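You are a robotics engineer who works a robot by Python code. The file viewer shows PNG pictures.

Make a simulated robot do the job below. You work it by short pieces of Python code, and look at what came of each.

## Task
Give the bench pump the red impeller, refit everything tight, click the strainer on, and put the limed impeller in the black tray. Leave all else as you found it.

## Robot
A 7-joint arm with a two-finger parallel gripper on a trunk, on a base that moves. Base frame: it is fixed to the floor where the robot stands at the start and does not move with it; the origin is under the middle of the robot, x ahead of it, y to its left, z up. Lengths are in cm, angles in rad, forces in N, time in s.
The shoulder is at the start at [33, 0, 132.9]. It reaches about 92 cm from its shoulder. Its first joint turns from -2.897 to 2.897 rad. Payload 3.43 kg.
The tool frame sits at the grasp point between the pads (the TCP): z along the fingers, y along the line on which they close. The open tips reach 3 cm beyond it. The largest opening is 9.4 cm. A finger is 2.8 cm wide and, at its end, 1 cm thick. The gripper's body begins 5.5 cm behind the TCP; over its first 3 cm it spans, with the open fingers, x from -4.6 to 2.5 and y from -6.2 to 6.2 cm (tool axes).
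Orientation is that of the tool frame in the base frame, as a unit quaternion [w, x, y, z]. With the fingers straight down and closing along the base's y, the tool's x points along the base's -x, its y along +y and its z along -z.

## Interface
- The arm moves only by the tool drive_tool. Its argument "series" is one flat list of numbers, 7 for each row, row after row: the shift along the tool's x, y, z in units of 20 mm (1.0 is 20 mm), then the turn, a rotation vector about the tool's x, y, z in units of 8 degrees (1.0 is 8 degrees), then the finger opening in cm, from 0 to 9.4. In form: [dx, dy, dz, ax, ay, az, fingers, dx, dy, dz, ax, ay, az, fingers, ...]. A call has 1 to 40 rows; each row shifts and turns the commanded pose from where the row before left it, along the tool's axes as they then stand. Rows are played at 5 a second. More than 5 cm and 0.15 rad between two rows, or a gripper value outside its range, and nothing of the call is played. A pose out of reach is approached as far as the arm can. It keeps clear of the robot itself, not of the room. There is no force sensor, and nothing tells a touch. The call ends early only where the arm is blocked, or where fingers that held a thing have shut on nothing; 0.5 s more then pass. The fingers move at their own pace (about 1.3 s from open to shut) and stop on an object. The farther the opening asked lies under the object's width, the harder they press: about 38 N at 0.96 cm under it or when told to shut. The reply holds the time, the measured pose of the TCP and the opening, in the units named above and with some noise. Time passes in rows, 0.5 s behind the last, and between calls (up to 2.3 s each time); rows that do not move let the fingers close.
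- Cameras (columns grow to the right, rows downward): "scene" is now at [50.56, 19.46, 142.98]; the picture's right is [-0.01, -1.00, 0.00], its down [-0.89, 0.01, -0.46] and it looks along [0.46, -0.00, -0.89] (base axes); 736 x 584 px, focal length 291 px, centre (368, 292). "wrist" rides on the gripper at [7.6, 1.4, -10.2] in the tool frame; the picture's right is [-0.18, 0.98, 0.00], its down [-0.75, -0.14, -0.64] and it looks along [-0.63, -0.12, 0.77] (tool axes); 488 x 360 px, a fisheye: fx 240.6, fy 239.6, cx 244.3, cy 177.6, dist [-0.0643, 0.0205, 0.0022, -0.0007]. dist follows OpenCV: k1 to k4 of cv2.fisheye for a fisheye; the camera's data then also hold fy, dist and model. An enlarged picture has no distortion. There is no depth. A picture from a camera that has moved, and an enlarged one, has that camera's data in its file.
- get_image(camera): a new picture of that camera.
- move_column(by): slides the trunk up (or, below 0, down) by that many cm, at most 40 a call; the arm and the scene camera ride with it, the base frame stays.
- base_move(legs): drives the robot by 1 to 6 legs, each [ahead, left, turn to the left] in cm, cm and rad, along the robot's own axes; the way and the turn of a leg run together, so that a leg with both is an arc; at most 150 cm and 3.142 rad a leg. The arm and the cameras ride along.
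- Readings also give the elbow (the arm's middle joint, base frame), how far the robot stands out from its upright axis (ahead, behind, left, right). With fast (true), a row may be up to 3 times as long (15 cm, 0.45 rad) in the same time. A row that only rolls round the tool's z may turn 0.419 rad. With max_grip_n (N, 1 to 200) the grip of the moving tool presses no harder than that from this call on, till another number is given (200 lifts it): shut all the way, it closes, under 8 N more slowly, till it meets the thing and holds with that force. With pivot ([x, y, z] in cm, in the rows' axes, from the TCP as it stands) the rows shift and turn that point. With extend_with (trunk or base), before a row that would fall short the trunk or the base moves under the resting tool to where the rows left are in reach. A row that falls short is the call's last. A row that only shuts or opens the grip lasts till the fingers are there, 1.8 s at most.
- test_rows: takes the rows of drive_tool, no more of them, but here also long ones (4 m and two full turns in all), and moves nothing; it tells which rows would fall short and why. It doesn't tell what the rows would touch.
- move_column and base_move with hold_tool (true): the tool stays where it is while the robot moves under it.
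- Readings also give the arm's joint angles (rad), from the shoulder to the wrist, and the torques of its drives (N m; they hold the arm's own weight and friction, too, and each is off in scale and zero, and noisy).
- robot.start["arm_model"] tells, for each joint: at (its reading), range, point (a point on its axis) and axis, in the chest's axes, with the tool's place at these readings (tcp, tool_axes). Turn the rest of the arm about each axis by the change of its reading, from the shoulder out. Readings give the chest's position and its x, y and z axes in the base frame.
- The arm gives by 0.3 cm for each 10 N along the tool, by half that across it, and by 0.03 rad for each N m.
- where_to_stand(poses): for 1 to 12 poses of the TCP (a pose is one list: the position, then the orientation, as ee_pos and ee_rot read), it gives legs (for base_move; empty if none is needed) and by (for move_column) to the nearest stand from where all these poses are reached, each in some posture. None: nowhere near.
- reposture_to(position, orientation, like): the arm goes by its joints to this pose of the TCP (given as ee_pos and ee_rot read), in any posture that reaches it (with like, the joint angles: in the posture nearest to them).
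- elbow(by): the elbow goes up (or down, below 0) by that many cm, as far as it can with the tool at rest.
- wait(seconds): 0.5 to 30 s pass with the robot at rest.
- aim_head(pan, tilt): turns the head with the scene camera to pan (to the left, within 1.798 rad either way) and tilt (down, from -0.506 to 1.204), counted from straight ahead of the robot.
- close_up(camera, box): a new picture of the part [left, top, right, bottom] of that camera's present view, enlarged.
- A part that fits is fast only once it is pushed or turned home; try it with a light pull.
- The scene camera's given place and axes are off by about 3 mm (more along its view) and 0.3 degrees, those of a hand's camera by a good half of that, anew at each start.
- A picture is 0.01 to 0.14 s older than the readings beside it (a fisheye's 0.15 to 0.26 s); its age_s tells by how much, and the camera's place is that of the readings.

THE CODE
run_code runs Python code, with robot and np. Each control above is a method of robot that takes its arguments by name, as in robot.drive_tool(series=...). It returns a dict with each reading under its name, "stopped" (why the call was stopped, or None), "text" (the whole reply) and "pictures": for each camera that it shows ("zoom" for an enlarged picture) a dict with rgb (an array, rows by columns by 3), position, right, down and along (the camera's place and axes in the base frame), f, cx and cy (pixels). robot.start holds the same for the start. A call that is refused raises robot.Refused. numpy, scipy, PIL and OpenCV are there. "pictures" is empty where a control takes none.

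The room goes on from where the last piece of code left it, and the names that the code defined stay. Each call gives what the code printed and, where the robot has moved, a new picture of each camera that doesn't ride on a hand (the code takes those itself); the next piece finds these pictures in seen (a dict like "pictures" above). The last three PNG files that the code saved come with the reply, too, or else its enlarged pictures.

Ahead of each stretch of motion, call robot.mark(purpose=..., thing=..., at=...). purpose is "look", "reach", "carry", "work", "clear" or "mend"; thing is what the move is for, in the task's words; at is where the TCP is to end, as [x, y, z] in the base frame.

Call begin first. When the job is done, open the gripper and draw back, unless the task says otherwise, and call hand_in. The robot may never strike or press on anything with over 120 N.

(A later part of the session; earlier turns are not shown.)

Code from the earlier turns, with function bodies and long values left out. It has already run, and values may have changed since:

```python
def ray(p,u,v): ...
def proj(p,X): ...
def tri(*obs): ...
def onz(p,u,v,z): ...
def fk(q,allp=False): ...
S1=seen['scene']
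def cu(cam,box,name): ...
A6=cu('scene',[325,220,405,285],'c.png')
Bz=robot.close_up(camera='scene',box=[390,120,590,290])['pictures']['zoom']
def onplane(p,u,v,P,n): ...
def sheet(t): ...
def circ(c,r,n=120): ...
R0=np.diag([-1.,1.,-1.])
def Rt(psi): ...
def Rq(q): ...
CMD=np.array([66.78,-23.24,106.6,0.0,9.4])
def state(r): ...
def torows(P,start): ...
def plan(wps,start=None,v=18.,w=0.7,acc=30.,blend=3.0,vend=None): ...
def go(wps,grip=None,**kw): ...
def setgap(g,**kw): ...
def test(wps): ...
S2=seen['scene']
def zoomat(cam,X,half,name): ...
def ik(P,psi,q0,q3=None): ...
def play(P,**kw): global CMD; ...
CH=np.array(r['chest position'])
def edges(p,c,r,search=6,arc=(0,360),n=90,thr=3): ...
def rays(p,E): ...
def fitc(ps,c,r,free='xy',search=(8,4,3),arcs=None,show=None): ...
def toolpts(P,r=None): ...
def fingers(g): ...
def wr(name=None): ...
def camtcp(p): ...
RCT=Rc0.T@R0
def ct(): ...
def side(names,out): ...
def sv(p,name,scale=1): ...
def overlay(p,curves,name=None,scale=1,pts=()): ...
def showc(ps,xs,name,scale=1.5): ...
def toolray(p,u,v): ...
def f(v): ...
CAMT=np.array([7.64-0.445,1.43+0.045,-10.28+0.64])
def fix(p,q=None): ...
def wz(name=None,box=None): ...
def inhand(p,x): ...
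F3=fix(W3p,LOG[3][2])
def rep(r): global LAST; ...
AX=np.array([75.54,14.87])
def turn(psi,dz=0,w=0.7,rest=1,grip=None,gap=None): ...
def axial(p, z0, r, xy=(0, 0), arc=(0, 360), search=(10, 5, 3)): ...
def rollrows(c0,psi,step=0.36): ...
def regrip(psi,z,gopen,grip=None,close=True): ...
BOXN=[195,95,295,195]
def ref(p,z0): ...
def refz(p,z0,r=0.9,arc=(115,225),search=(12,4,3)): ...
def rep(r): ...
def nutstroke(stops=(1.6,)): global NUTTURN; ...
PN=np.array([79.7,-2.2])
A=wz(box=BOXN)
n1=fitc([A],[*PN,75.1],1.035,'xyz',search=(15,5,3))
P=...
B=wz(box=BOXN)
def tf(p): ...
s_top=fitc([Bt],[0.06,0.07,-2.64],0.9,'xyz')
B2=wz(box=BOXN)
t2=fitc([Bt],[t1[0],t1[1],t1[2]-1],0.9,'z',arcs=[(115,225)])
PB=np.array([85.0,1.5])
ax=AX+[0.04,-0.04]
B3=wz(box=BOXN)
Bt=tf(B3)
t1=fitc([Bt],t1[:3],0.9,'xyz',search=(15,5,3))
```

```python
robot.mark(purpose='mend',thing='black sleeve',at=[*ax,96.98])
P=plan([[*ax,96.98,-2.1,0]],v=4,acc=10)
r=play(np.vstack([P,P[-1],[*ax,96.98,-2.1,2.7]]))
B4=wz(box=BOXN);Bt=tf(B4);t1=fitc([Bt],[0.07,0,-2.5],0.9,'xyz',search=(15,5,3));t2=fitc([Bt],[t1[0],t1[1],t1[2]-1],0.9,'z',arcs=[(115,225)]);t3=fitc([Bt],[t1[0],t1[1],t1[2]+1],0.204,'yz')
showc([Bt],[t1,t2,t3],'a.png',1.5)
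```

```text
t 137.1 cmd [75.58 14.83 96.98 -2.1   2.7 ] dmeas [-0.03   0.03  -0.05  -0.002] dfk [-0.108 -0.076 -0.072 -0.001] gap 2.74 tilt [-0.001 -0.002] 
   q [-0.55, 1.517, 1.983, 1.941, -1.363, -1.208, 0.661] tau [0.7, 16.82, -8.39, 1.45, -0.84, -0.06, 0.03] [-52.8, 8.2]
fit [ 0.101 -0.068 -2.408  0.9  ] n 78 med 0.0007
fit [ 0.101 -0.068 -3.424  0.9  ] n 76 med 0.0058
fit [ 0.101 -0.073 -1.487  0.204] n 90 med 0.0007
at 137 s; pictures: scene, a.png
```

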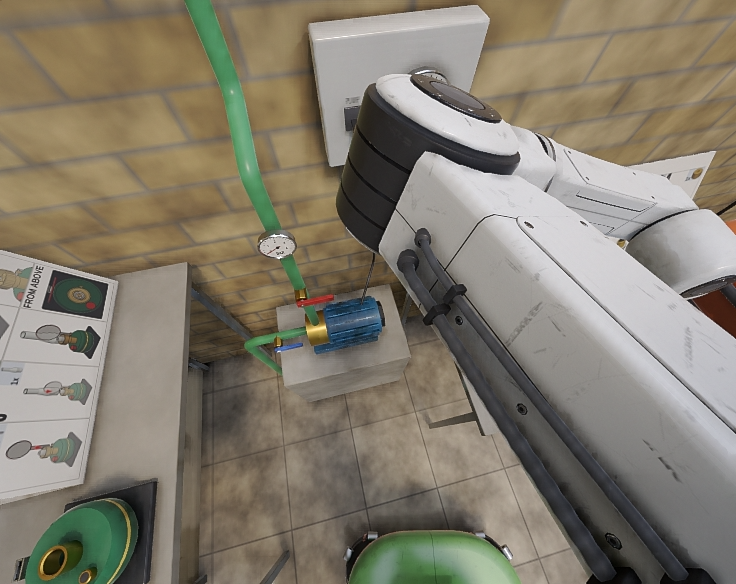

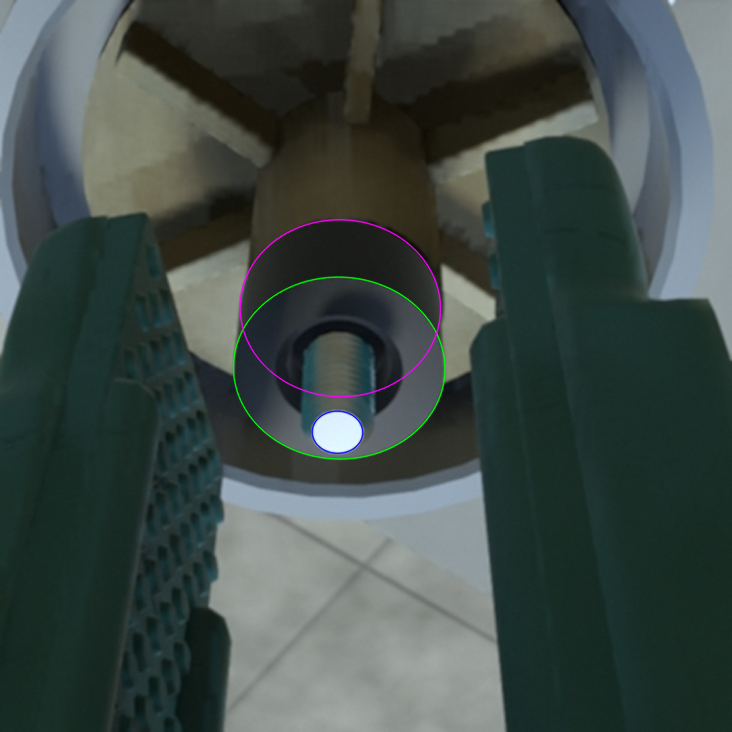

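```python
ax=AX+[0.02,-0.01]
r=play([[*ax,97.1,-2.1,2.7],[*ax,97.1,-2.1,0]])
B5=wz(box=BOXN);Bt=tf(B5);t1=fitc([Bt],[0.1,-0.03,-2.5],0.9,'xyz',search=(15,5,3));t2=fitc([Bt],[t1[0],t1[1],t1[2]-1],0.9,'z',arcs=[(115,225)])
robot.mark(purpose='carry',thing='black sleeve',at=[*PB,77.4])
r=go([[*ax,99.9,-2.1,0]],v=5,acc=12)
B6=wz(box=BOXN);Bt6=tf(B6);t1=fitc([Bt6],t1[:3],0.9,'xyz',search=(15,5,3))
showc([Bt,Bt6],[t1],'a.png',1.5)
```

```text
t 138.7 cmd [75.56 14.86 97.1  -2.1   0.  ] dmeas [ 0.01   0.01  -0.12  -0.002] dfk [-0.147 -0.074 -0.07  -0.003] gap 1.7 tilt [-0.004 -0.002] 
   q [-0.552, 1.518, 1.981, 1.943, -1.367, -1.21, 0.665] tau [0.54, 16.08, -8.38, 0.69, -0.72, -0.04, 0.02] [-52.8, 8.2]
fit [ 0.093 -0.036 -2.558  0.9  ] n 60 med 0.0023
fit [ 0.093 -0.036 -3.581  0.9  ] n 80 med 0.009
t 140.0 cmd [75.56 14.86 99.9  -2.1   0.  ] dmeas [-0.24   0.01  -0.02  -0.002] dfk [-0.111 -0.024 -0.06  -0.003] gap 1.7 tilt [-0.001 -0.   ] 
   q [-0.56, 1.571, 1.944, 1.977, -1.419, -1.229, 0.66] tau [0.46, 16.85, -8.82, 1.12, -0.82, -0.1, -0.05] [-52.8, 8.2]
fit [ 0.102 -0.039 -2.581  0.9  ] n 50 med 0.0037
at 140 s; pictures: scene, a.png
```

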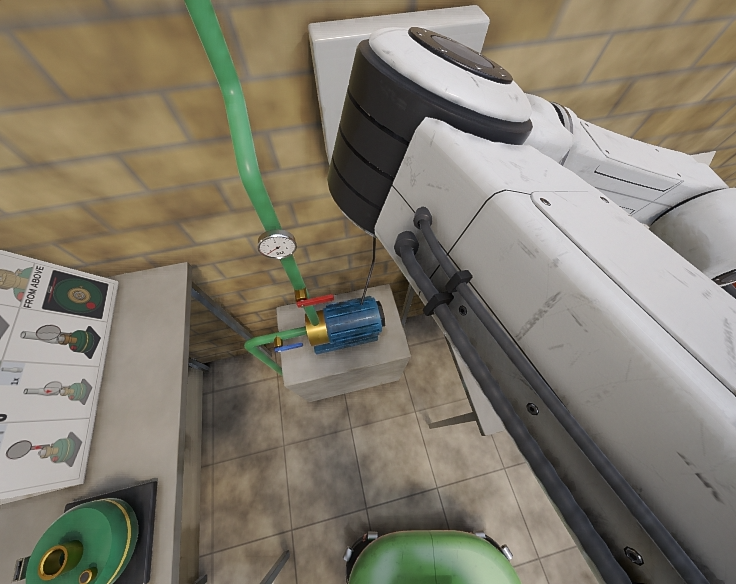

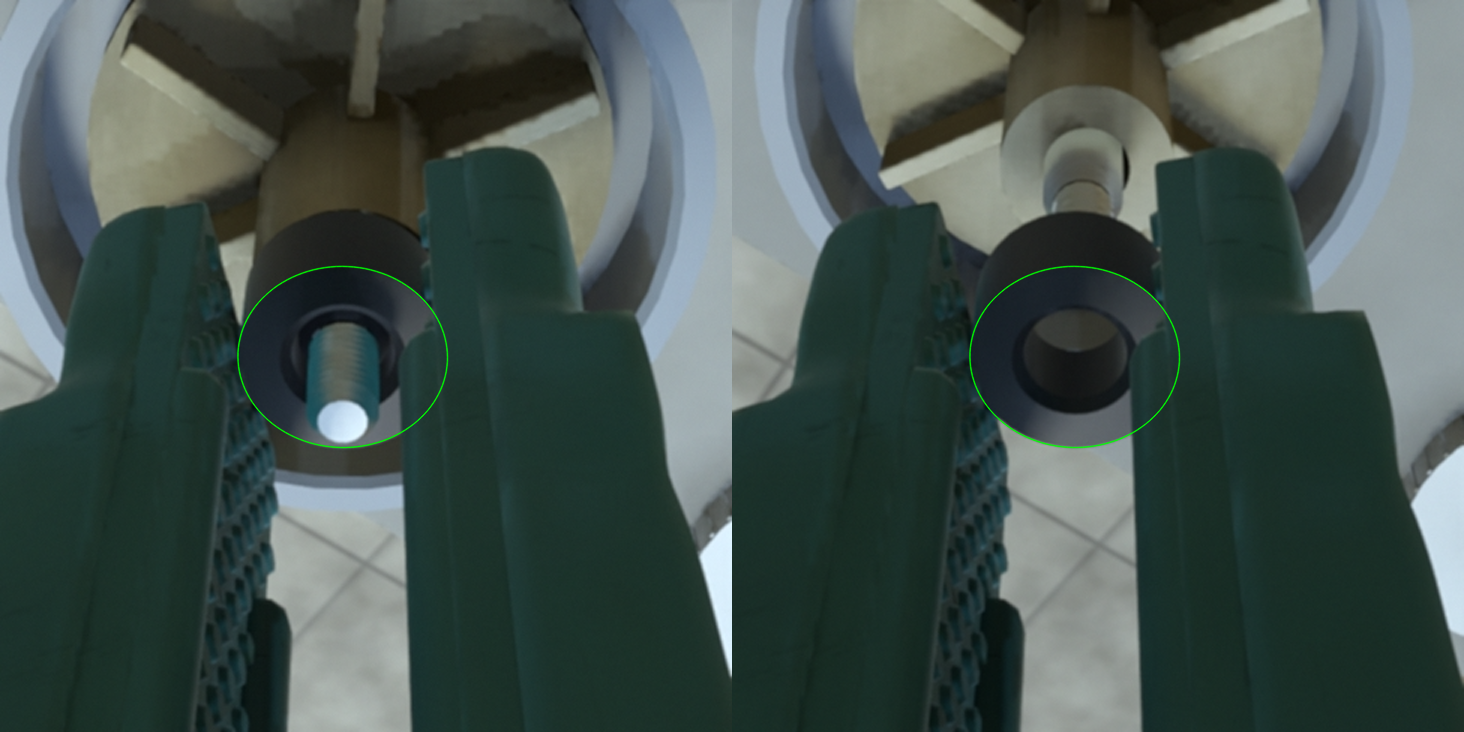

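```python
P=plan([[*ax,101.5,-2.1,0],[84,2.5,100.5,-2.1,0],[*PB,88,-2.1,0],[*PB,78.0,-2.1,0]],blend=[1.5,6,4],v=20,w=0.72,acc=22)
P=np.vstack([P,[*PB,77.65,-2.1,0],[*PB,77.45,-2.1,0],[*PB,77.45,-2.1,0]])
r=play(P);print(r['elbow'])
A=wz(box=BOXN);t1=fitc([tf(A)],t1[:3],0.9,'xyz',search=(15,5,3))
robot.mark(purpose='clear',thing='black sleeve',at=[*PB,83])
r=setgap(3.2)
B=wz(box=BOXN);t2=fitc([B],[*PB,74.85],0.9,'xyz',search=(15,5,3));print(inhand(B,t2));PB_m=t2[:3].copy()
side([overlay(A,[],None,1.5),overlay(B,[circ(t2[:3],t2[3])],None,1.5)],'a.png')
```

```text
t 143.6 cmd [85.    1.5  77.45 -2.1   0.  ] dmeas [-0.09  -0.07  -0.01  -0.002] dfk [-0.061 -0.028 -0.019 -0.002] gap 1.7 tilt [-0.002  0.001] 
   q [-0.04, 1.124, 1.962, 0.958, -1.388, -1.014, 1.042] tau [1.16, 20.13, -7.09, 0.81, -0.83, -0.06, 0.05] [-52.8, 8.2]
[73.84, 27.03, 115.84]
fit [ 0.107 -0.038 -2.578  0.9  ] n 57 med 0.0034
t 144.8 cmd [85.    1.5  77.45 -2.1   3.2 ] dmeas [-0.08  -0.08  -0.04  -0.002] dfk [-0.068 -0.092 -0.06  -0.001] gap 3.24 tilt [-0.003 -0.002] 
   q [-0.04, 1.122, 1.96, 0.956, -1.389, -1.012, 1.044] tau [0.74, 20.84, -6.58, 0.96, -0.77, -0.08, 0.0] [-52.8, 8.2]
fit [84.849  1.335 74.713  0.9  ] n 88 med 0.0029
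[-0.096 -0.031  2.678]
at 145 s; pictures: scene, a.png
```

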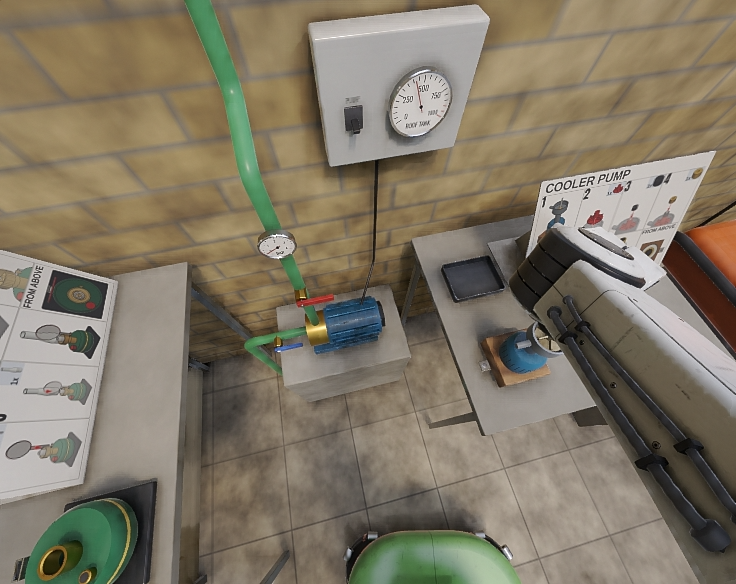

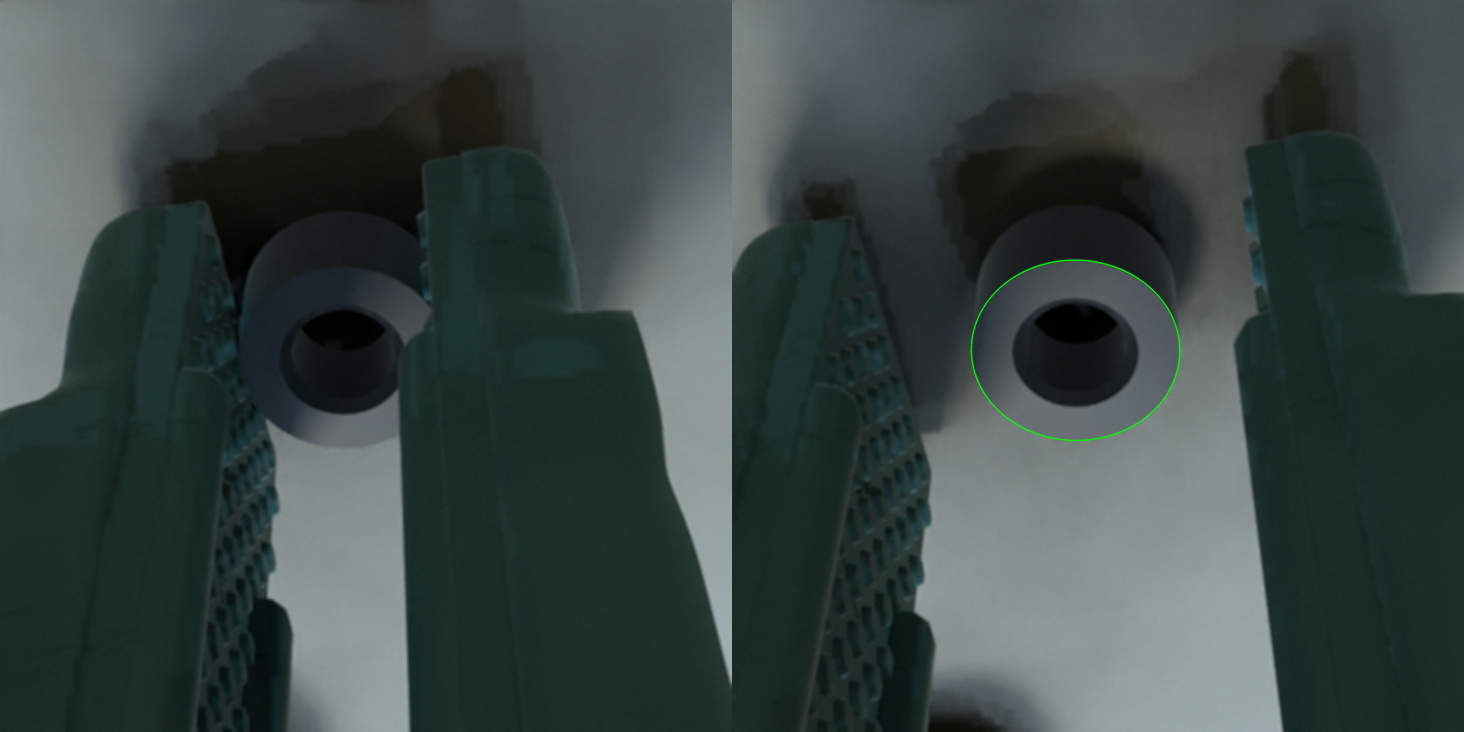

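```python
robot.mark(purpose='reach',thing='limed impeller',at=[*ax,95.5])
P=plan([[*PB,88,-2.1,3.2],[84,2.5,101,-2.0,3.2],[*ax,102,-1.8,3.2],[*ax,95.5,-1.8,3.2]],blend=[4,6,2.5],v=20,w=0.72,acc=22)
r=play(np.vstack([P,P[-1]]))
B=wz(box=BOXN);Bt=tf(B);t1=fitc([Bt],[0.08,0,-2.1],0.9,'xyz',search=(15,5,3))
wf=fix(wr('b.png'))
showc([Bt],[t1],'a.png',1.5)
print(tri((A6,617,378),(F3,673/2.5,912/2.5)),tri((A6,525,109),(F3,790/2.5,1133/2.5)))
```

```text
t 148.3 cmd [75.56 14.86 95.5  -1.8   3.2 ] dmeas [-0.1    0.15  -0.08   0.004] dfk [-0.108  0.061  0.386  0.002] gap 3.24 tilt [-0.002  0.001] 
   q [-0.55, 1.499, 1.997, 1.929, -1.344, -1.203, 0.361] tau [0.65, 16.7, -8.59, 1.53, -0.77, -0.04, 0.07] [-52.8, 8.2]
fit [ 0.171  0.102 -2.201  0.9  ] n 70 med 0.0028
(array([96.341, 12.388, 72.115]), [0.375, 0.375]) (array([104.551,  15.259,  75.383]), [0.397, 0.397])
at 148 s; pictures: scene, b.png, a.png
```

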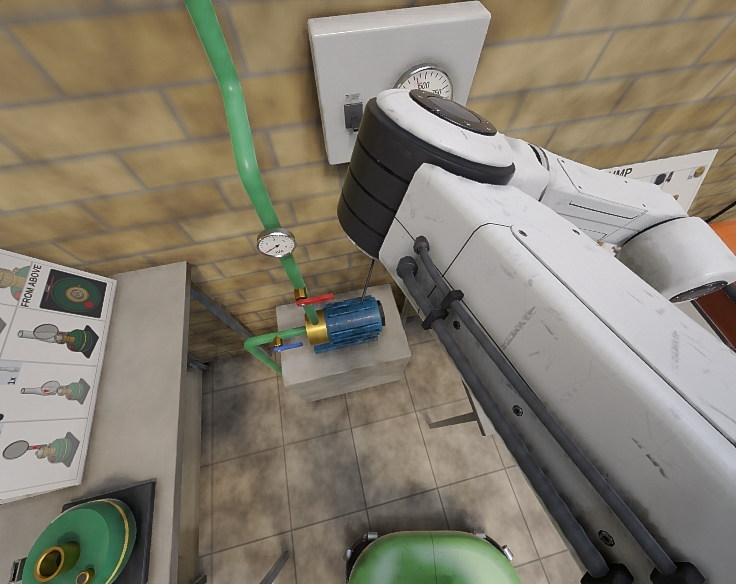

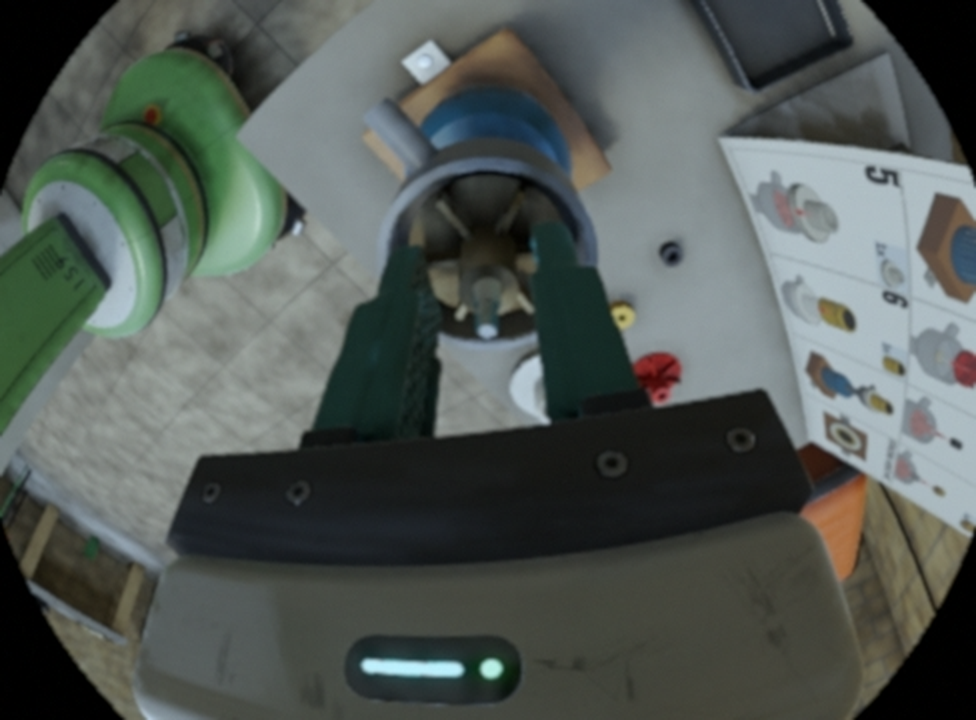

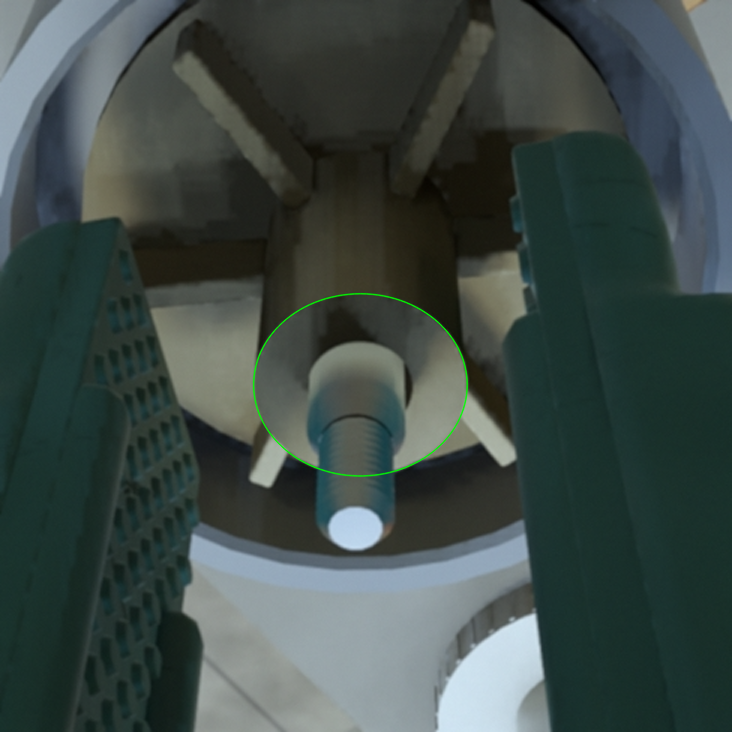

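```python
r=setgap(0,max_grip_n=22)
I0=wz(box=[185,80,305,200]);It=tf(I0)
h_top=fitc([It],[0.12,-0.03,-2.1],0.9,'xyz',search=(15,5,3))
tip=fitc([It],[h_top[0],0,h_top[2]+1.95],0.204,'yz',search=(12,4,3))
rim=fitc([It],[h_top[0],0,h_top[2]-1.55],3.53,'xyz',arcs=[(110,240)],search=(12,4,3))
rim2=fitc([It],rim[:3],3.53,'xyz',search=(4,3))
showc([It],[h_top,tip,rim2],'a.png',2)
Tz=wz(box=[335,0,455,85]);sv(Tz,'b.png',1.5)
St=zoomat('scene',[97.5,20.3,75],36,'c.png')
```

```text
t 149.9 cmd [75.56 14.86 95.5  -1.8   0.  ] dmeas [-0.06   0.11  -0.06   0.004] dfk [-0.136  0.031 -0.175  0.001] gap 1.58 tilt [-0.     0.001] 
   q [-0.55, 1.497, 1.997, 1.93, -1.34, -1.203, 0.36] tau [0.68, 15.99, -7.79, 2.29, -1.12, -0.16, 0.0] [-52.3, 8.7]
fit [ 0.105 -0.036 -1.878  0.9  ] n 46 med 0.0066
fit [0.105 0.023 0.109 0.204] n 90 med 0.0033
fit [ 0.005  0.048 -3.296  3.53 ] n 87 med 0.0039
fit [ 0.009  0.047 -3.312  3.53 ] n 62 med 0.0042
at 150 s; pictures: scene, a.png, b.png, c.png
```

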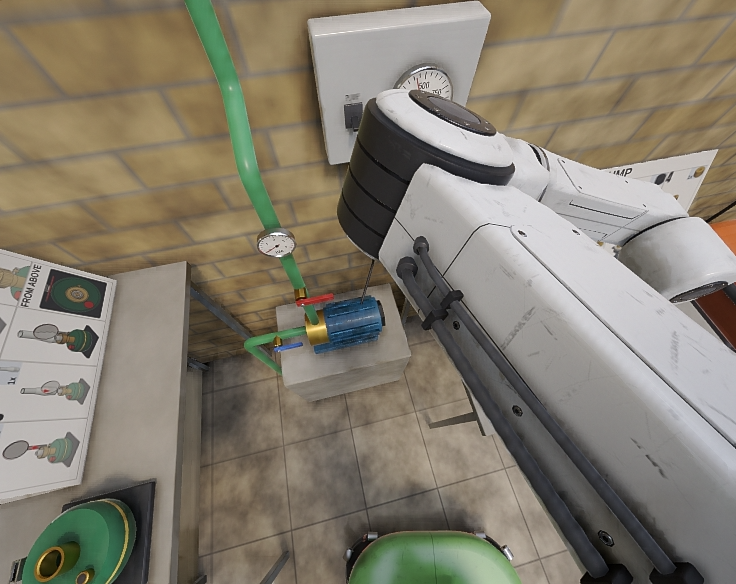

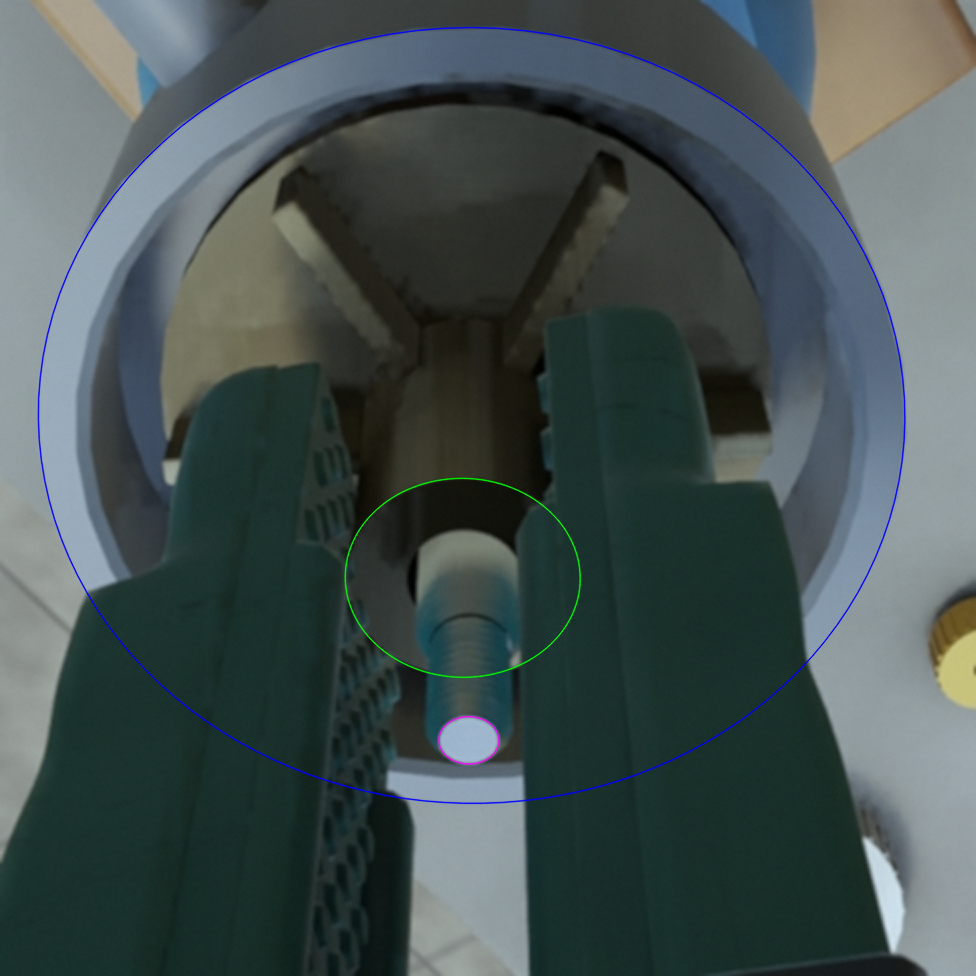

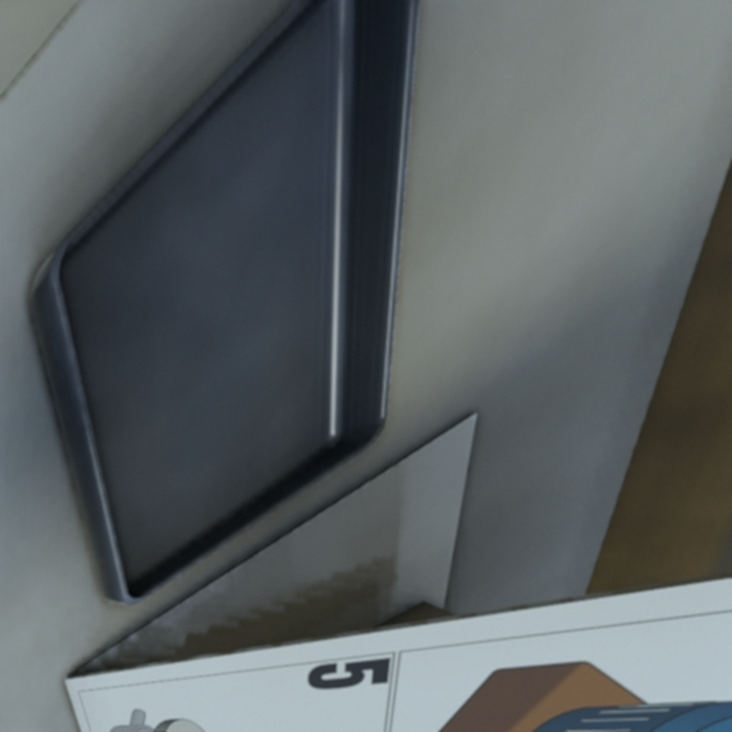

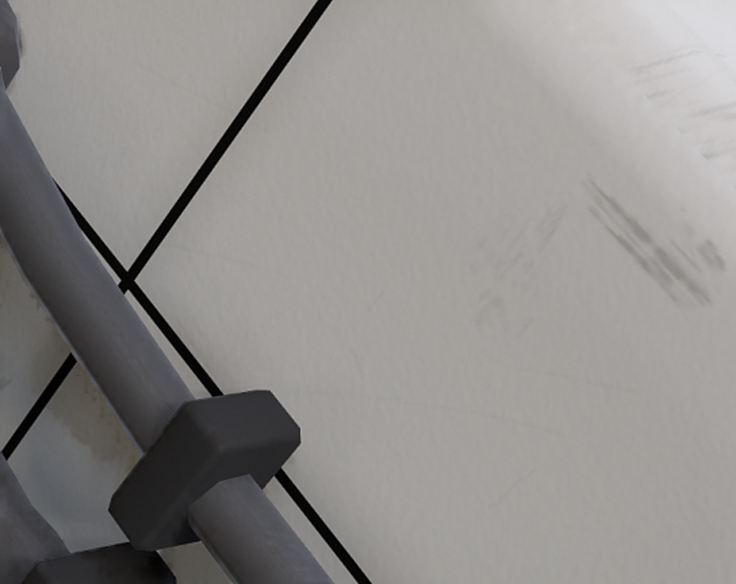

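```python
print(tri((A6,615,378),(Tz,131/1.5,601/1.5)),tri((A6,525,110),(Tz,384/1.5,426/1.5)),tri((A6,176,472),(Tz,57/1.5,255/1.5)))
cs=np.array([onz(Tz,u/1.5,v/1.5,76.0) for u,v in[(131,601),(384,426),(57,255)]]);print(cs,(cs[1]+cs[2])/2)
print('sheet corner',onz(Tz,67/1.5,679/1.5,73.9),onz(Tz,476/1.5,412/1.5,73.9), tri((Bz,52,120),(wf,487,83)))
PT=np.array([97.2,21.3])
test([[*ax,103,-1.8,0],[*PT,100,-1.4,0],[*PT,79,-1.4,0],[*PT,95,-1.4,0],[88,10,103,-1.4,0],[81.2,-10.8,95,-1.4,0],[81.2,-10.8,78.7,-1.4,0]])
q,e=ik(np.r_[PT,79],-1.4,np.array(LAST['joint angles']),1.95);print(q,e,fk(q,True)[2]+CH)
```

```text
(array([94.196, 12.558, 75.2  ]), [0.277, 0.277]) (array([107.267,  14.641,  72.087]), [0.049, 0.049]) (array([89.81 , 25.669, 77.646]), [0.128, 0.128])
[[ 93.511  12.971  76.   ]
 [103.789  15.454  76.   ]
 [ 90.548  26.046  76.   ]] [97.169 20.75  76.   ]
sheet corner [90.919  9.488 73.9  ] [109.485  13.809  73.9  ] (array([106.742,  11.108,  92.502]), [5.62, 5.62])
every row is in reach
[-0.339  1.162  1.95   0.743 -1.549 -1.021  0.911] 3.4491615634599275e-14 [[ 41.     29.    142.75 ]
 [ 41.     29.    132.75 ]
 [ 50.635  32.402 128.329]
 [ 73.75   36.861 116.742]
 [ 83.401  35.97  111.182]
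 [ 97.203  21.301  99.5  ]
 [ 97.204  21.299  92.5  ]]
at 150 s; pictures: scene
```

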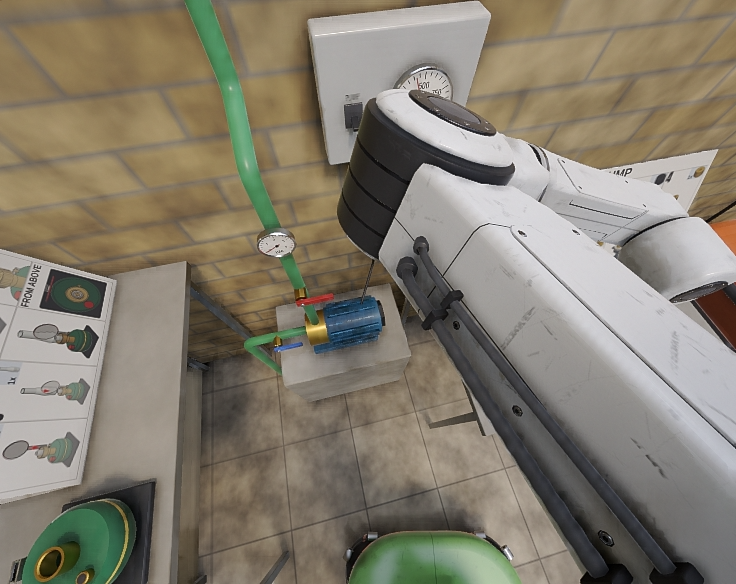

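```python
S3=seen['scene']
print('box LR front',tri((S1,309,122),(S2,378,146),(S3,450,147)),'UR front',tri((S2,381,13),(S3,487,13)),'LL',tri((S1,187,138),(S2,251,165),(S3,329,165)))
PT=np.array([96.8,22.3])
for z in (100,90,79):
    q,e=ik(np.r_[PT,z],-1.4,np.array(LAST['joint angles']),1.95);pts=fk(q,True)[2]+CH;print(q,pts[3:6])
```

```text
box LR front (array([111.42 ,  31.474, 104.034]), [0.192, 0.386, 0.22]) UR front (array([112.745,  31.267, 124.148]), [0.01, 0.01]) LL (array([105.465,  55.612, 104.613]), [0.12, 0.201, 0.092])
[-0.52   1.575  1.95   1.248 -1.702 -1.214  0.697] [[ 74.928  44.427 131.535]
 [ 84.988  40.778 128.319]
 [ 96.803  22.301 120.5  ]]
[-0.481  1.373  1.95   1.092 -1.563 -1.146  0.749] [[ 74.622  42.612 124.096]
 [ 84.513  39.791 119.732]
 [ 96.803  22.301 110.5  ]]
[-0.374  1.163  1.95   0.779 -1.528 -1.023  0.904] [[ 73.465  38.008 116.765]
 [ 83.08   37.068 111.152]
 [ 96.803  22.301  99.5  ]]
at 150 s; pictures: none, as the robot has not moved
```

```python
robot.mark(purpose='carry',thing='limed impeller',at=[*PT,78.95])
ax2=ax+[0.03,0]
P1=np.array([[*ax2,z,-1.8,0] for z in (95.8,96.6,97.8,99.3,101.0)])
P2=plan([[*ax2,103.8,-1.8,0],[95,22.3,100,-1.5,0],[*PT,90,-1.4,0],[*PT,79.6,-1.4,0]],start=[*ax2,100.0,-1.8,0],blend=[1.5,6,4],v=18,w=0.72,acc=22)
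P2=P2[1:];print(P2[:4])
P=np.vstack([P1,P2,[*PT,79.25,-1.4,0],[*PT,79.0,-1.4,0],[*PT,79.0,-1.4,0]])
r=play(P);print(r['elbow'])
A=wz(box=[150,40,340,230]);wr('b.png');sv(A,'a.png',1.5)
t1=fitc([tf(A)],[0.1,-0.03,-1.88],0.433,'yz',search=(15,5,3))
```

```text
[[ 75.59   14.86  101.592  -1.8     0.   ]
 [ 76.03   15.029 103.43   -1.793   0.   ]
 [ 78.579  16.006 103.215  -1.754   0.   ]
 [ 81.691  17.199 102.606  -1.706   0.   ]]
t 154.8 cmd [96.8 22.3 79.  -1.4  0. ] dmeas [-0.04   0.08  -0.05  -0.002] dfk [-0.127 -0.073 -0.058 -0.005] gap 1.57 tilt [-0.002 -0.   ] 
   q [-0.377, 1.157, 1.937, 0.782, -1.513, -1.03, 0.906] tau [0.3, 21.23, -6.19, -0.4, -0.64, 0.06, 0.05] [-52.3, 8.7]
[73.38, 38.25, 116.54]
fit [ 0.1   -0.033 -1.877  0.433] n 90 med 0.0063
at 155 s; pictures: scene, b.png, a.png
```

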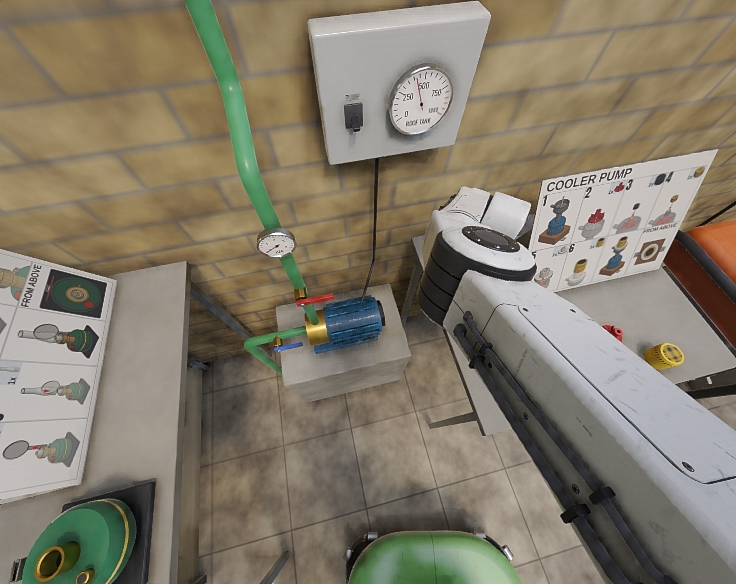

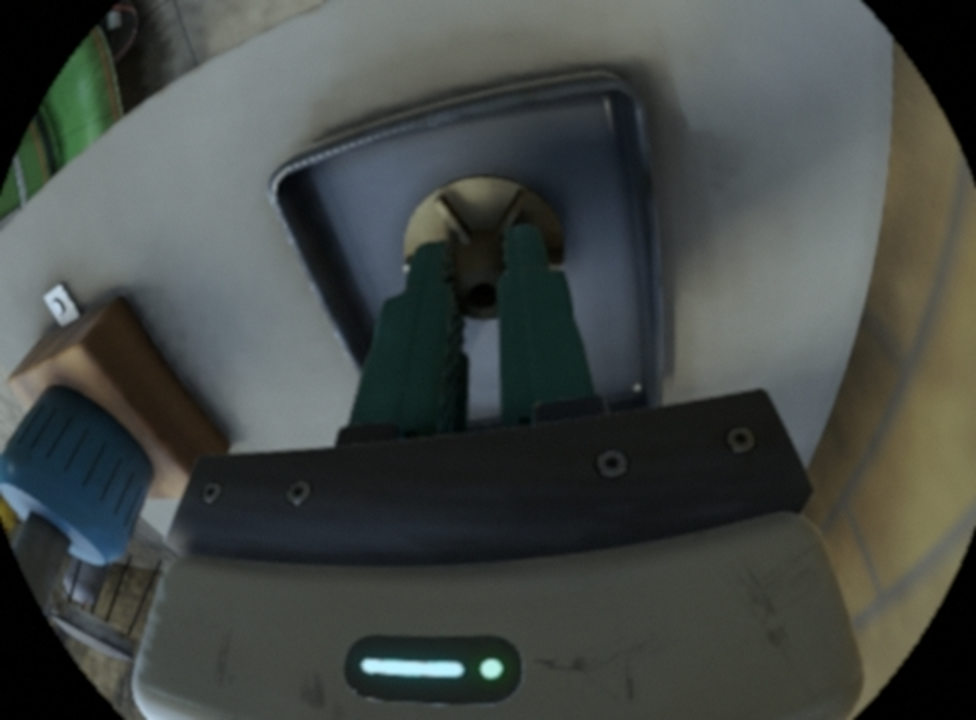

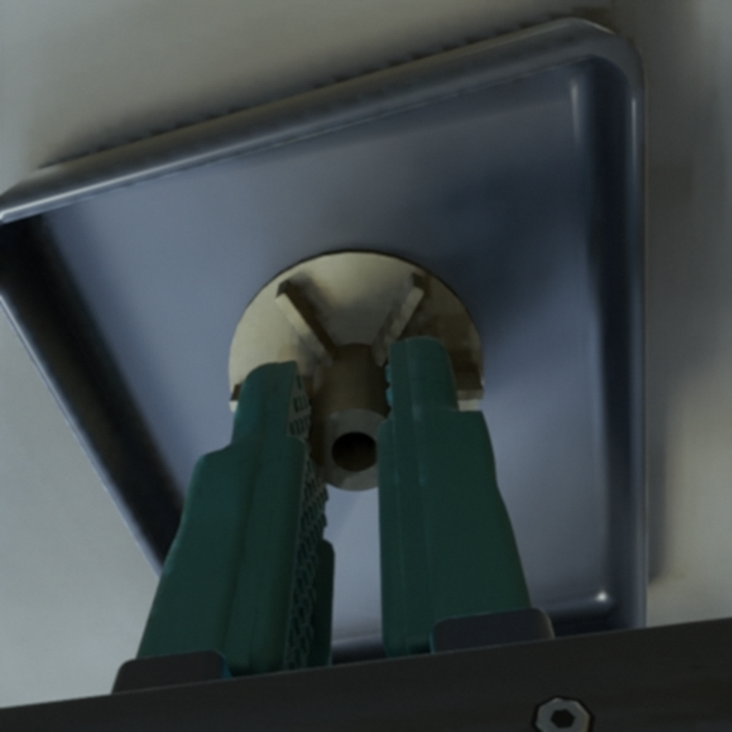

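```python
robot.mark(purpose='clear',thing='limed impeller',at=[*PT,86])
r=play([[*PT,78.92,-1.4,0],[*PT,78.92,-1.4,3.4]])
A=wz(box=BOXN);t1=fitc([tf(A)],[0.1,-0.03,-1.95],0.9,'xyz',search=(15,5,3))
PI=np.array([81.18,-10.72])
robot.mark(purpose='reach',thing='red impeller',at=[*PI,78.65])
P=plan([[*PT,88,-1.4,3.4],[89,16,97,-1.4,3.4],[83,-3,95,-1.4,3.4],[*PI,88,-1.4,3.4],[*PI,80.8,-1.4,3.4]],blend=[4,6,6,4],v=20,w=0.72,acc=22)
r=play(np.vstack([P,P[-1],P[-1]]));print(r['elbow'])
B=wz(box=[185,65,305,185]);t1=fitc([B],[*PI,76.75],0.9,'xyz',search=(20,5,3));t2=fitc([B],[t1[0],t1[1],t1[2]-2.72],2.7,'xyz',search=(8,4,3));print(inhand(B,t1),inhand(B,t2))
side([overlay(A,[],None,1.5),overlay(B,[circ(t[:3],t[3]) for t in(t1,t2)],None,1.5)],'a.png')
```

```text
t 155.7 cmd [96.8  22.3  78.92 -1.4   3.4 ] dmeas [-0.16   0.07  -0.23  -0.002] dfk [-0.147  0.034 -0.149 -0.004] gap 3.41 tilt [-0.001  0.001] 
   q [-0.377, 1.154, 1.937, 0.778, -1.511, -1.028, 0.908] tau [1.04, 22.03, -6.62, 0.19, -0.76, -0.05, 0.06] [-52.3, 8.7]
fit [ 0.167  0.052 -1.786  0.9  ] n 89 med 0.0011
t 160.2 cmd [ 81.18 -10.72  80.8   -1.4    3.4 ] dmeas [-0.15   0.12  -0.12  -0.002] dfk [-0.15  -0.024 -0.133 -0.002] gap 3.41 tilt [-0.002 -0.   ] 
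   q [0.257, 1.159, 1.864, 0.827, -1.443, -1.087, 0.225] tau [0.86, 21.72, -6.89, 0.91, -0.78, -0.07, 0.03] [-52.3, 8.7]
[72.68, 17.06, 117.04]
fit [ 81.139 -11.04   76.611   0.9  ] n 87 med 0.0004
fit [ 81.149 -10.956  74.016   2.7  ] n 65 med 0.0107
[-0.312  0.066  4.056] [-0.232  0.096  6.651]
at 160 s; pictures: scene, a.png
```

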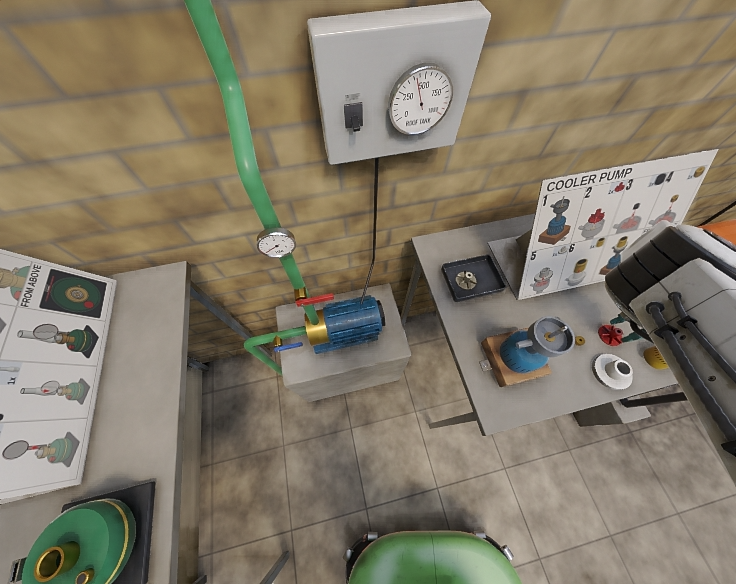

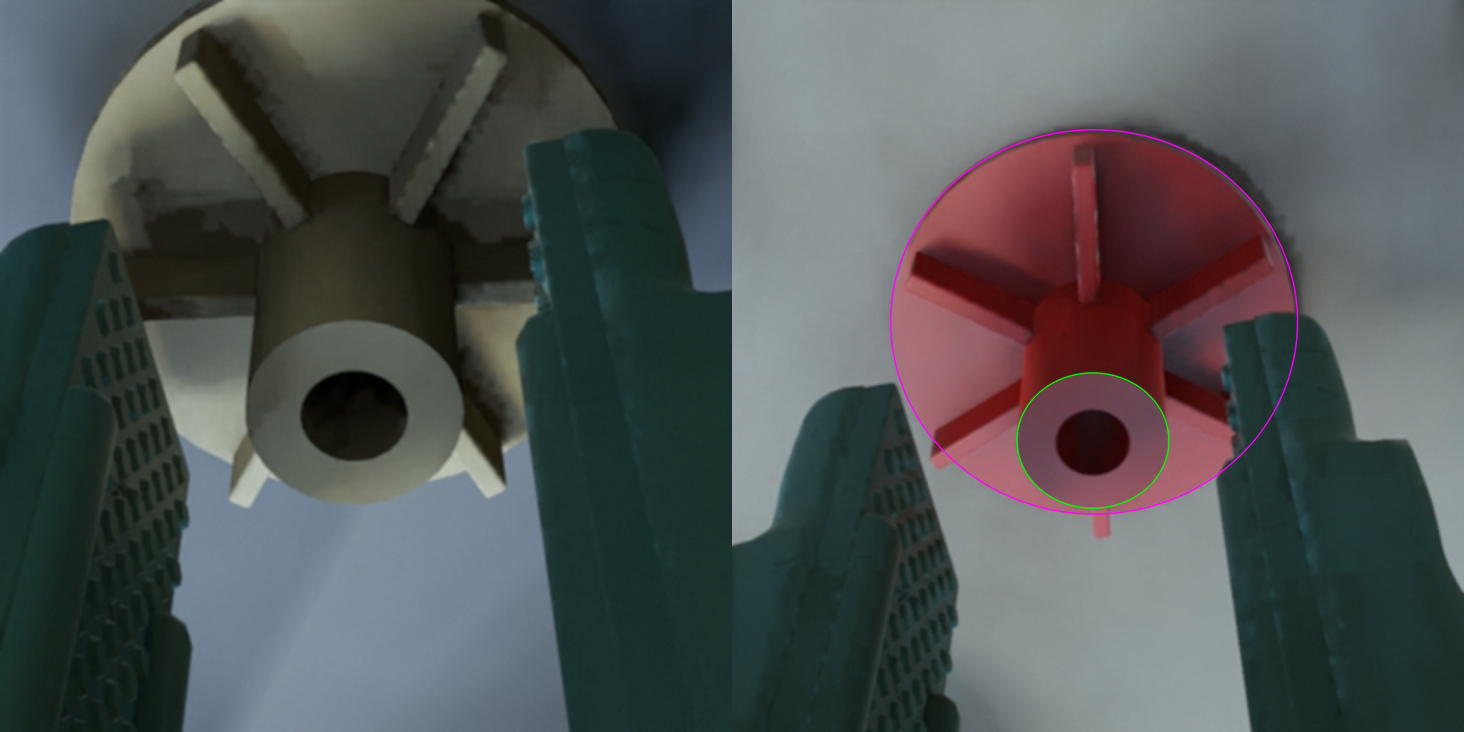

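```python
def shift(dx,dy,psi=None):
    psi=CMD[3] if psi is None else psi;c,s=np.cos(psi),np.sin(psi);return np.array([c*dx-s*dy,s*dx+c*dy])
S7p=zoomat('scene',[75.5,14.9,93],24,'b.png')
PI=PI+shift(0.22,0.1)
P=plan([[*PI,78.65,-1.4,3.4]],v=6,acc=15)
r=play(np.vstack([P,[*PI,78.65,-1.4,0]]),max_grip_n=22)
I1=wz(box=[185,80,305,200]);It=tf(I1)
h1=fitc([It],[0.1,-0.03,-1.9],0.9,'xyz',search=(15,5,3));h2=fitc([It],h1[:3],0.433,'xyr',search=(5,3));h3=fitc([It],[h1[0],h1[1],h1[2]-2.72],2.7,'xy',arcs=[(100,250)],search=(6,3))
showc([It],[h1,h2,h3],'a.png',2)
```

```text
t 163.6 cmd [ 81.316 -10.92   78.65   -1.4     0.   ] dmeas [-0.046  0.18   0.01  -0.002] dfk [-0.053  0.093 -0.068 -0.004] gap 1.57 tilt [-0.004  0.002] 
   q [0.295, 1.115, 1.84, 0.728, -1.443, -1.065, 0.286] tau [0.98, 21.39, -6.09, 0.43, -0.74, -0.05, 0.04] [-52.3, 8.7]
fit [ 0.171 -0.036 -1.926  0.9  ] n 57 med 0.0035
fit [ 0.174 -0.038 -1.926  0.437] n 90 med 0.0031
fit [ 0.181 -0.026 -4.646  2.7  ] n 76 med 0.0031
at 164 s; pictures: scene, b.png, a.png
```

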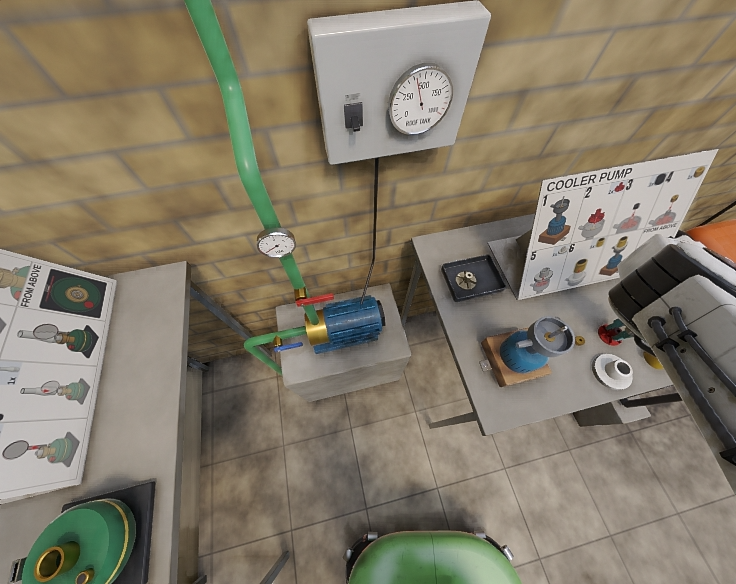

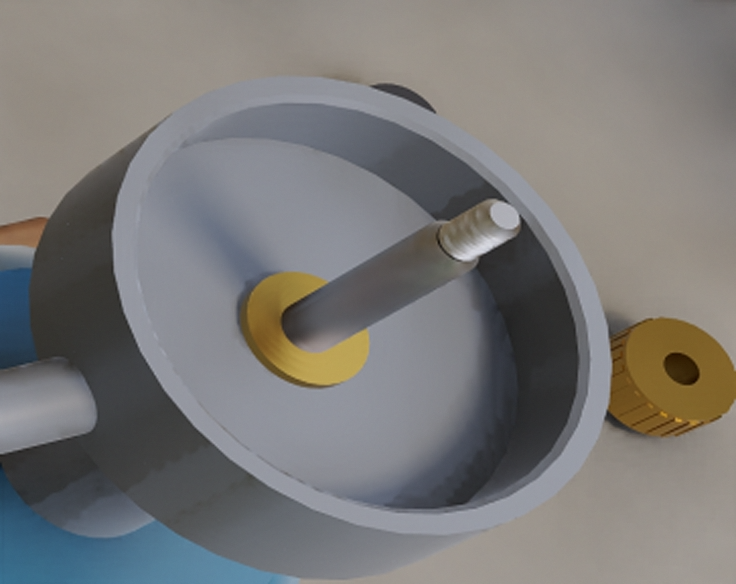

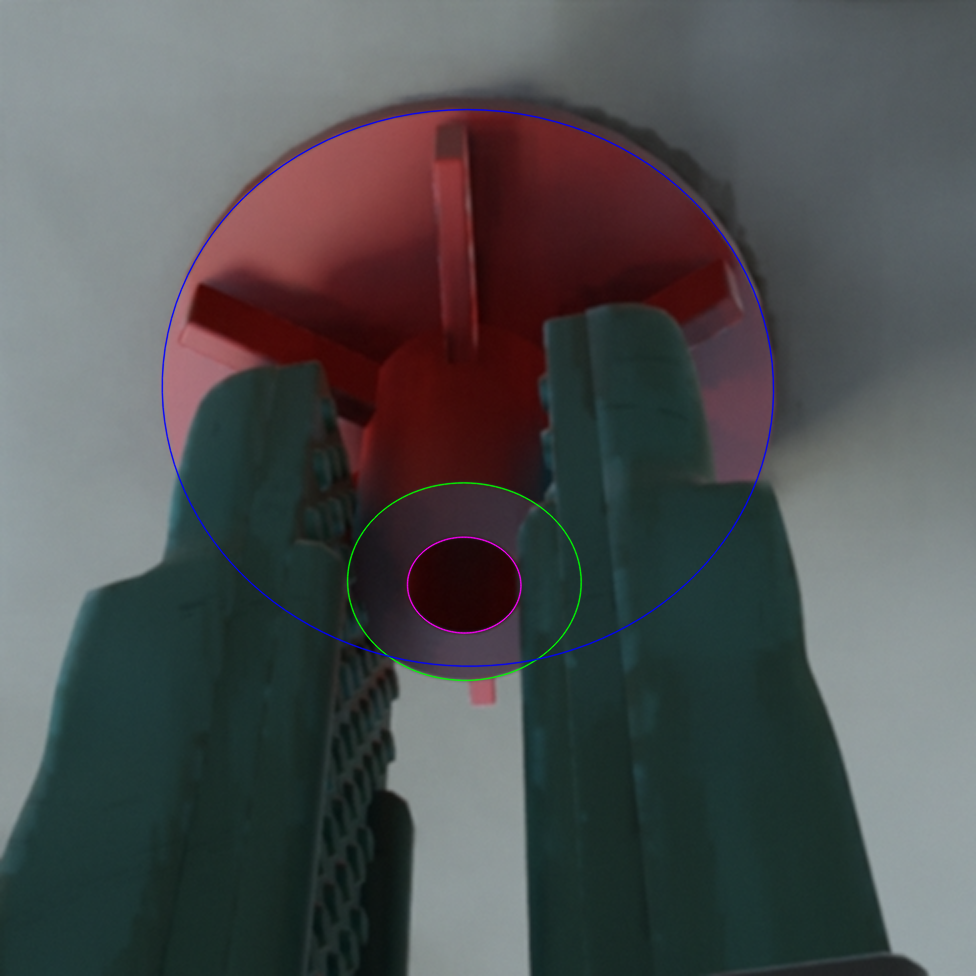

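```python
axi=np.array([75.6,14.86])+shift(-0.065,0)
robot.mark(purpose='carry',thing='red impeller',at=[*axi,95.45])
P=plan([[*PI,88,-1.4,0],[79,0,103.5,-1.4,0],[*axi,104,-1.4,0],[*axi,101.1,-1.4,0]],blend=[4,6,2],v=20,w=0.72,acc=20)
r=play(np.vstack([P,P[-1],P[-1]]))
BOXR=[175,45,315,185]
I2=wz(box=BOXR);It=tf(I2)
h1=fitc([It],h1[:3],0.9,'xyz',search=(8,5,3));h3=fitc([It],[h1[0],h1[1],h1[2]-2.72],2.7,'xy',arcs=[(100,250)],search=(4,3))
rim=fitc([It],[0.07,0,-9.0],3.53,'xyz',arcs=[(70,280)],search=(12,4,3))
showc([It],[h1,h3,rim],'a.png',2)
```

```text
t 167.5 cmd [ 75.589  14.924 101.1    -1.4     0.   ] dmeas [ 0.041  0.086 -0.04  -0.002] dfk [-0.017  0.059 -0.016 -0.001] gap 1.57 tilt [-0.003  0.002] 
   q [-0.578, 1.578, 1.899, 1.991, -1.443, -1.271, -0.03] tau [0.73, 16.98, -9.01, 1.17, -0.86, -0.13, 0.0] [-52.3, 8.7]
fit [ 0.153 -0.04  -1.893  0.9  ] n 44 med 0.0049
fit [ 0.096 -0.002 -4.613  2.7  ] n 84 med 0.0085
fit [ 0.093  0.015 -8.81   3.53 ] n 89 med 0.0053
at 168 s; pictures: scene, a.png
```

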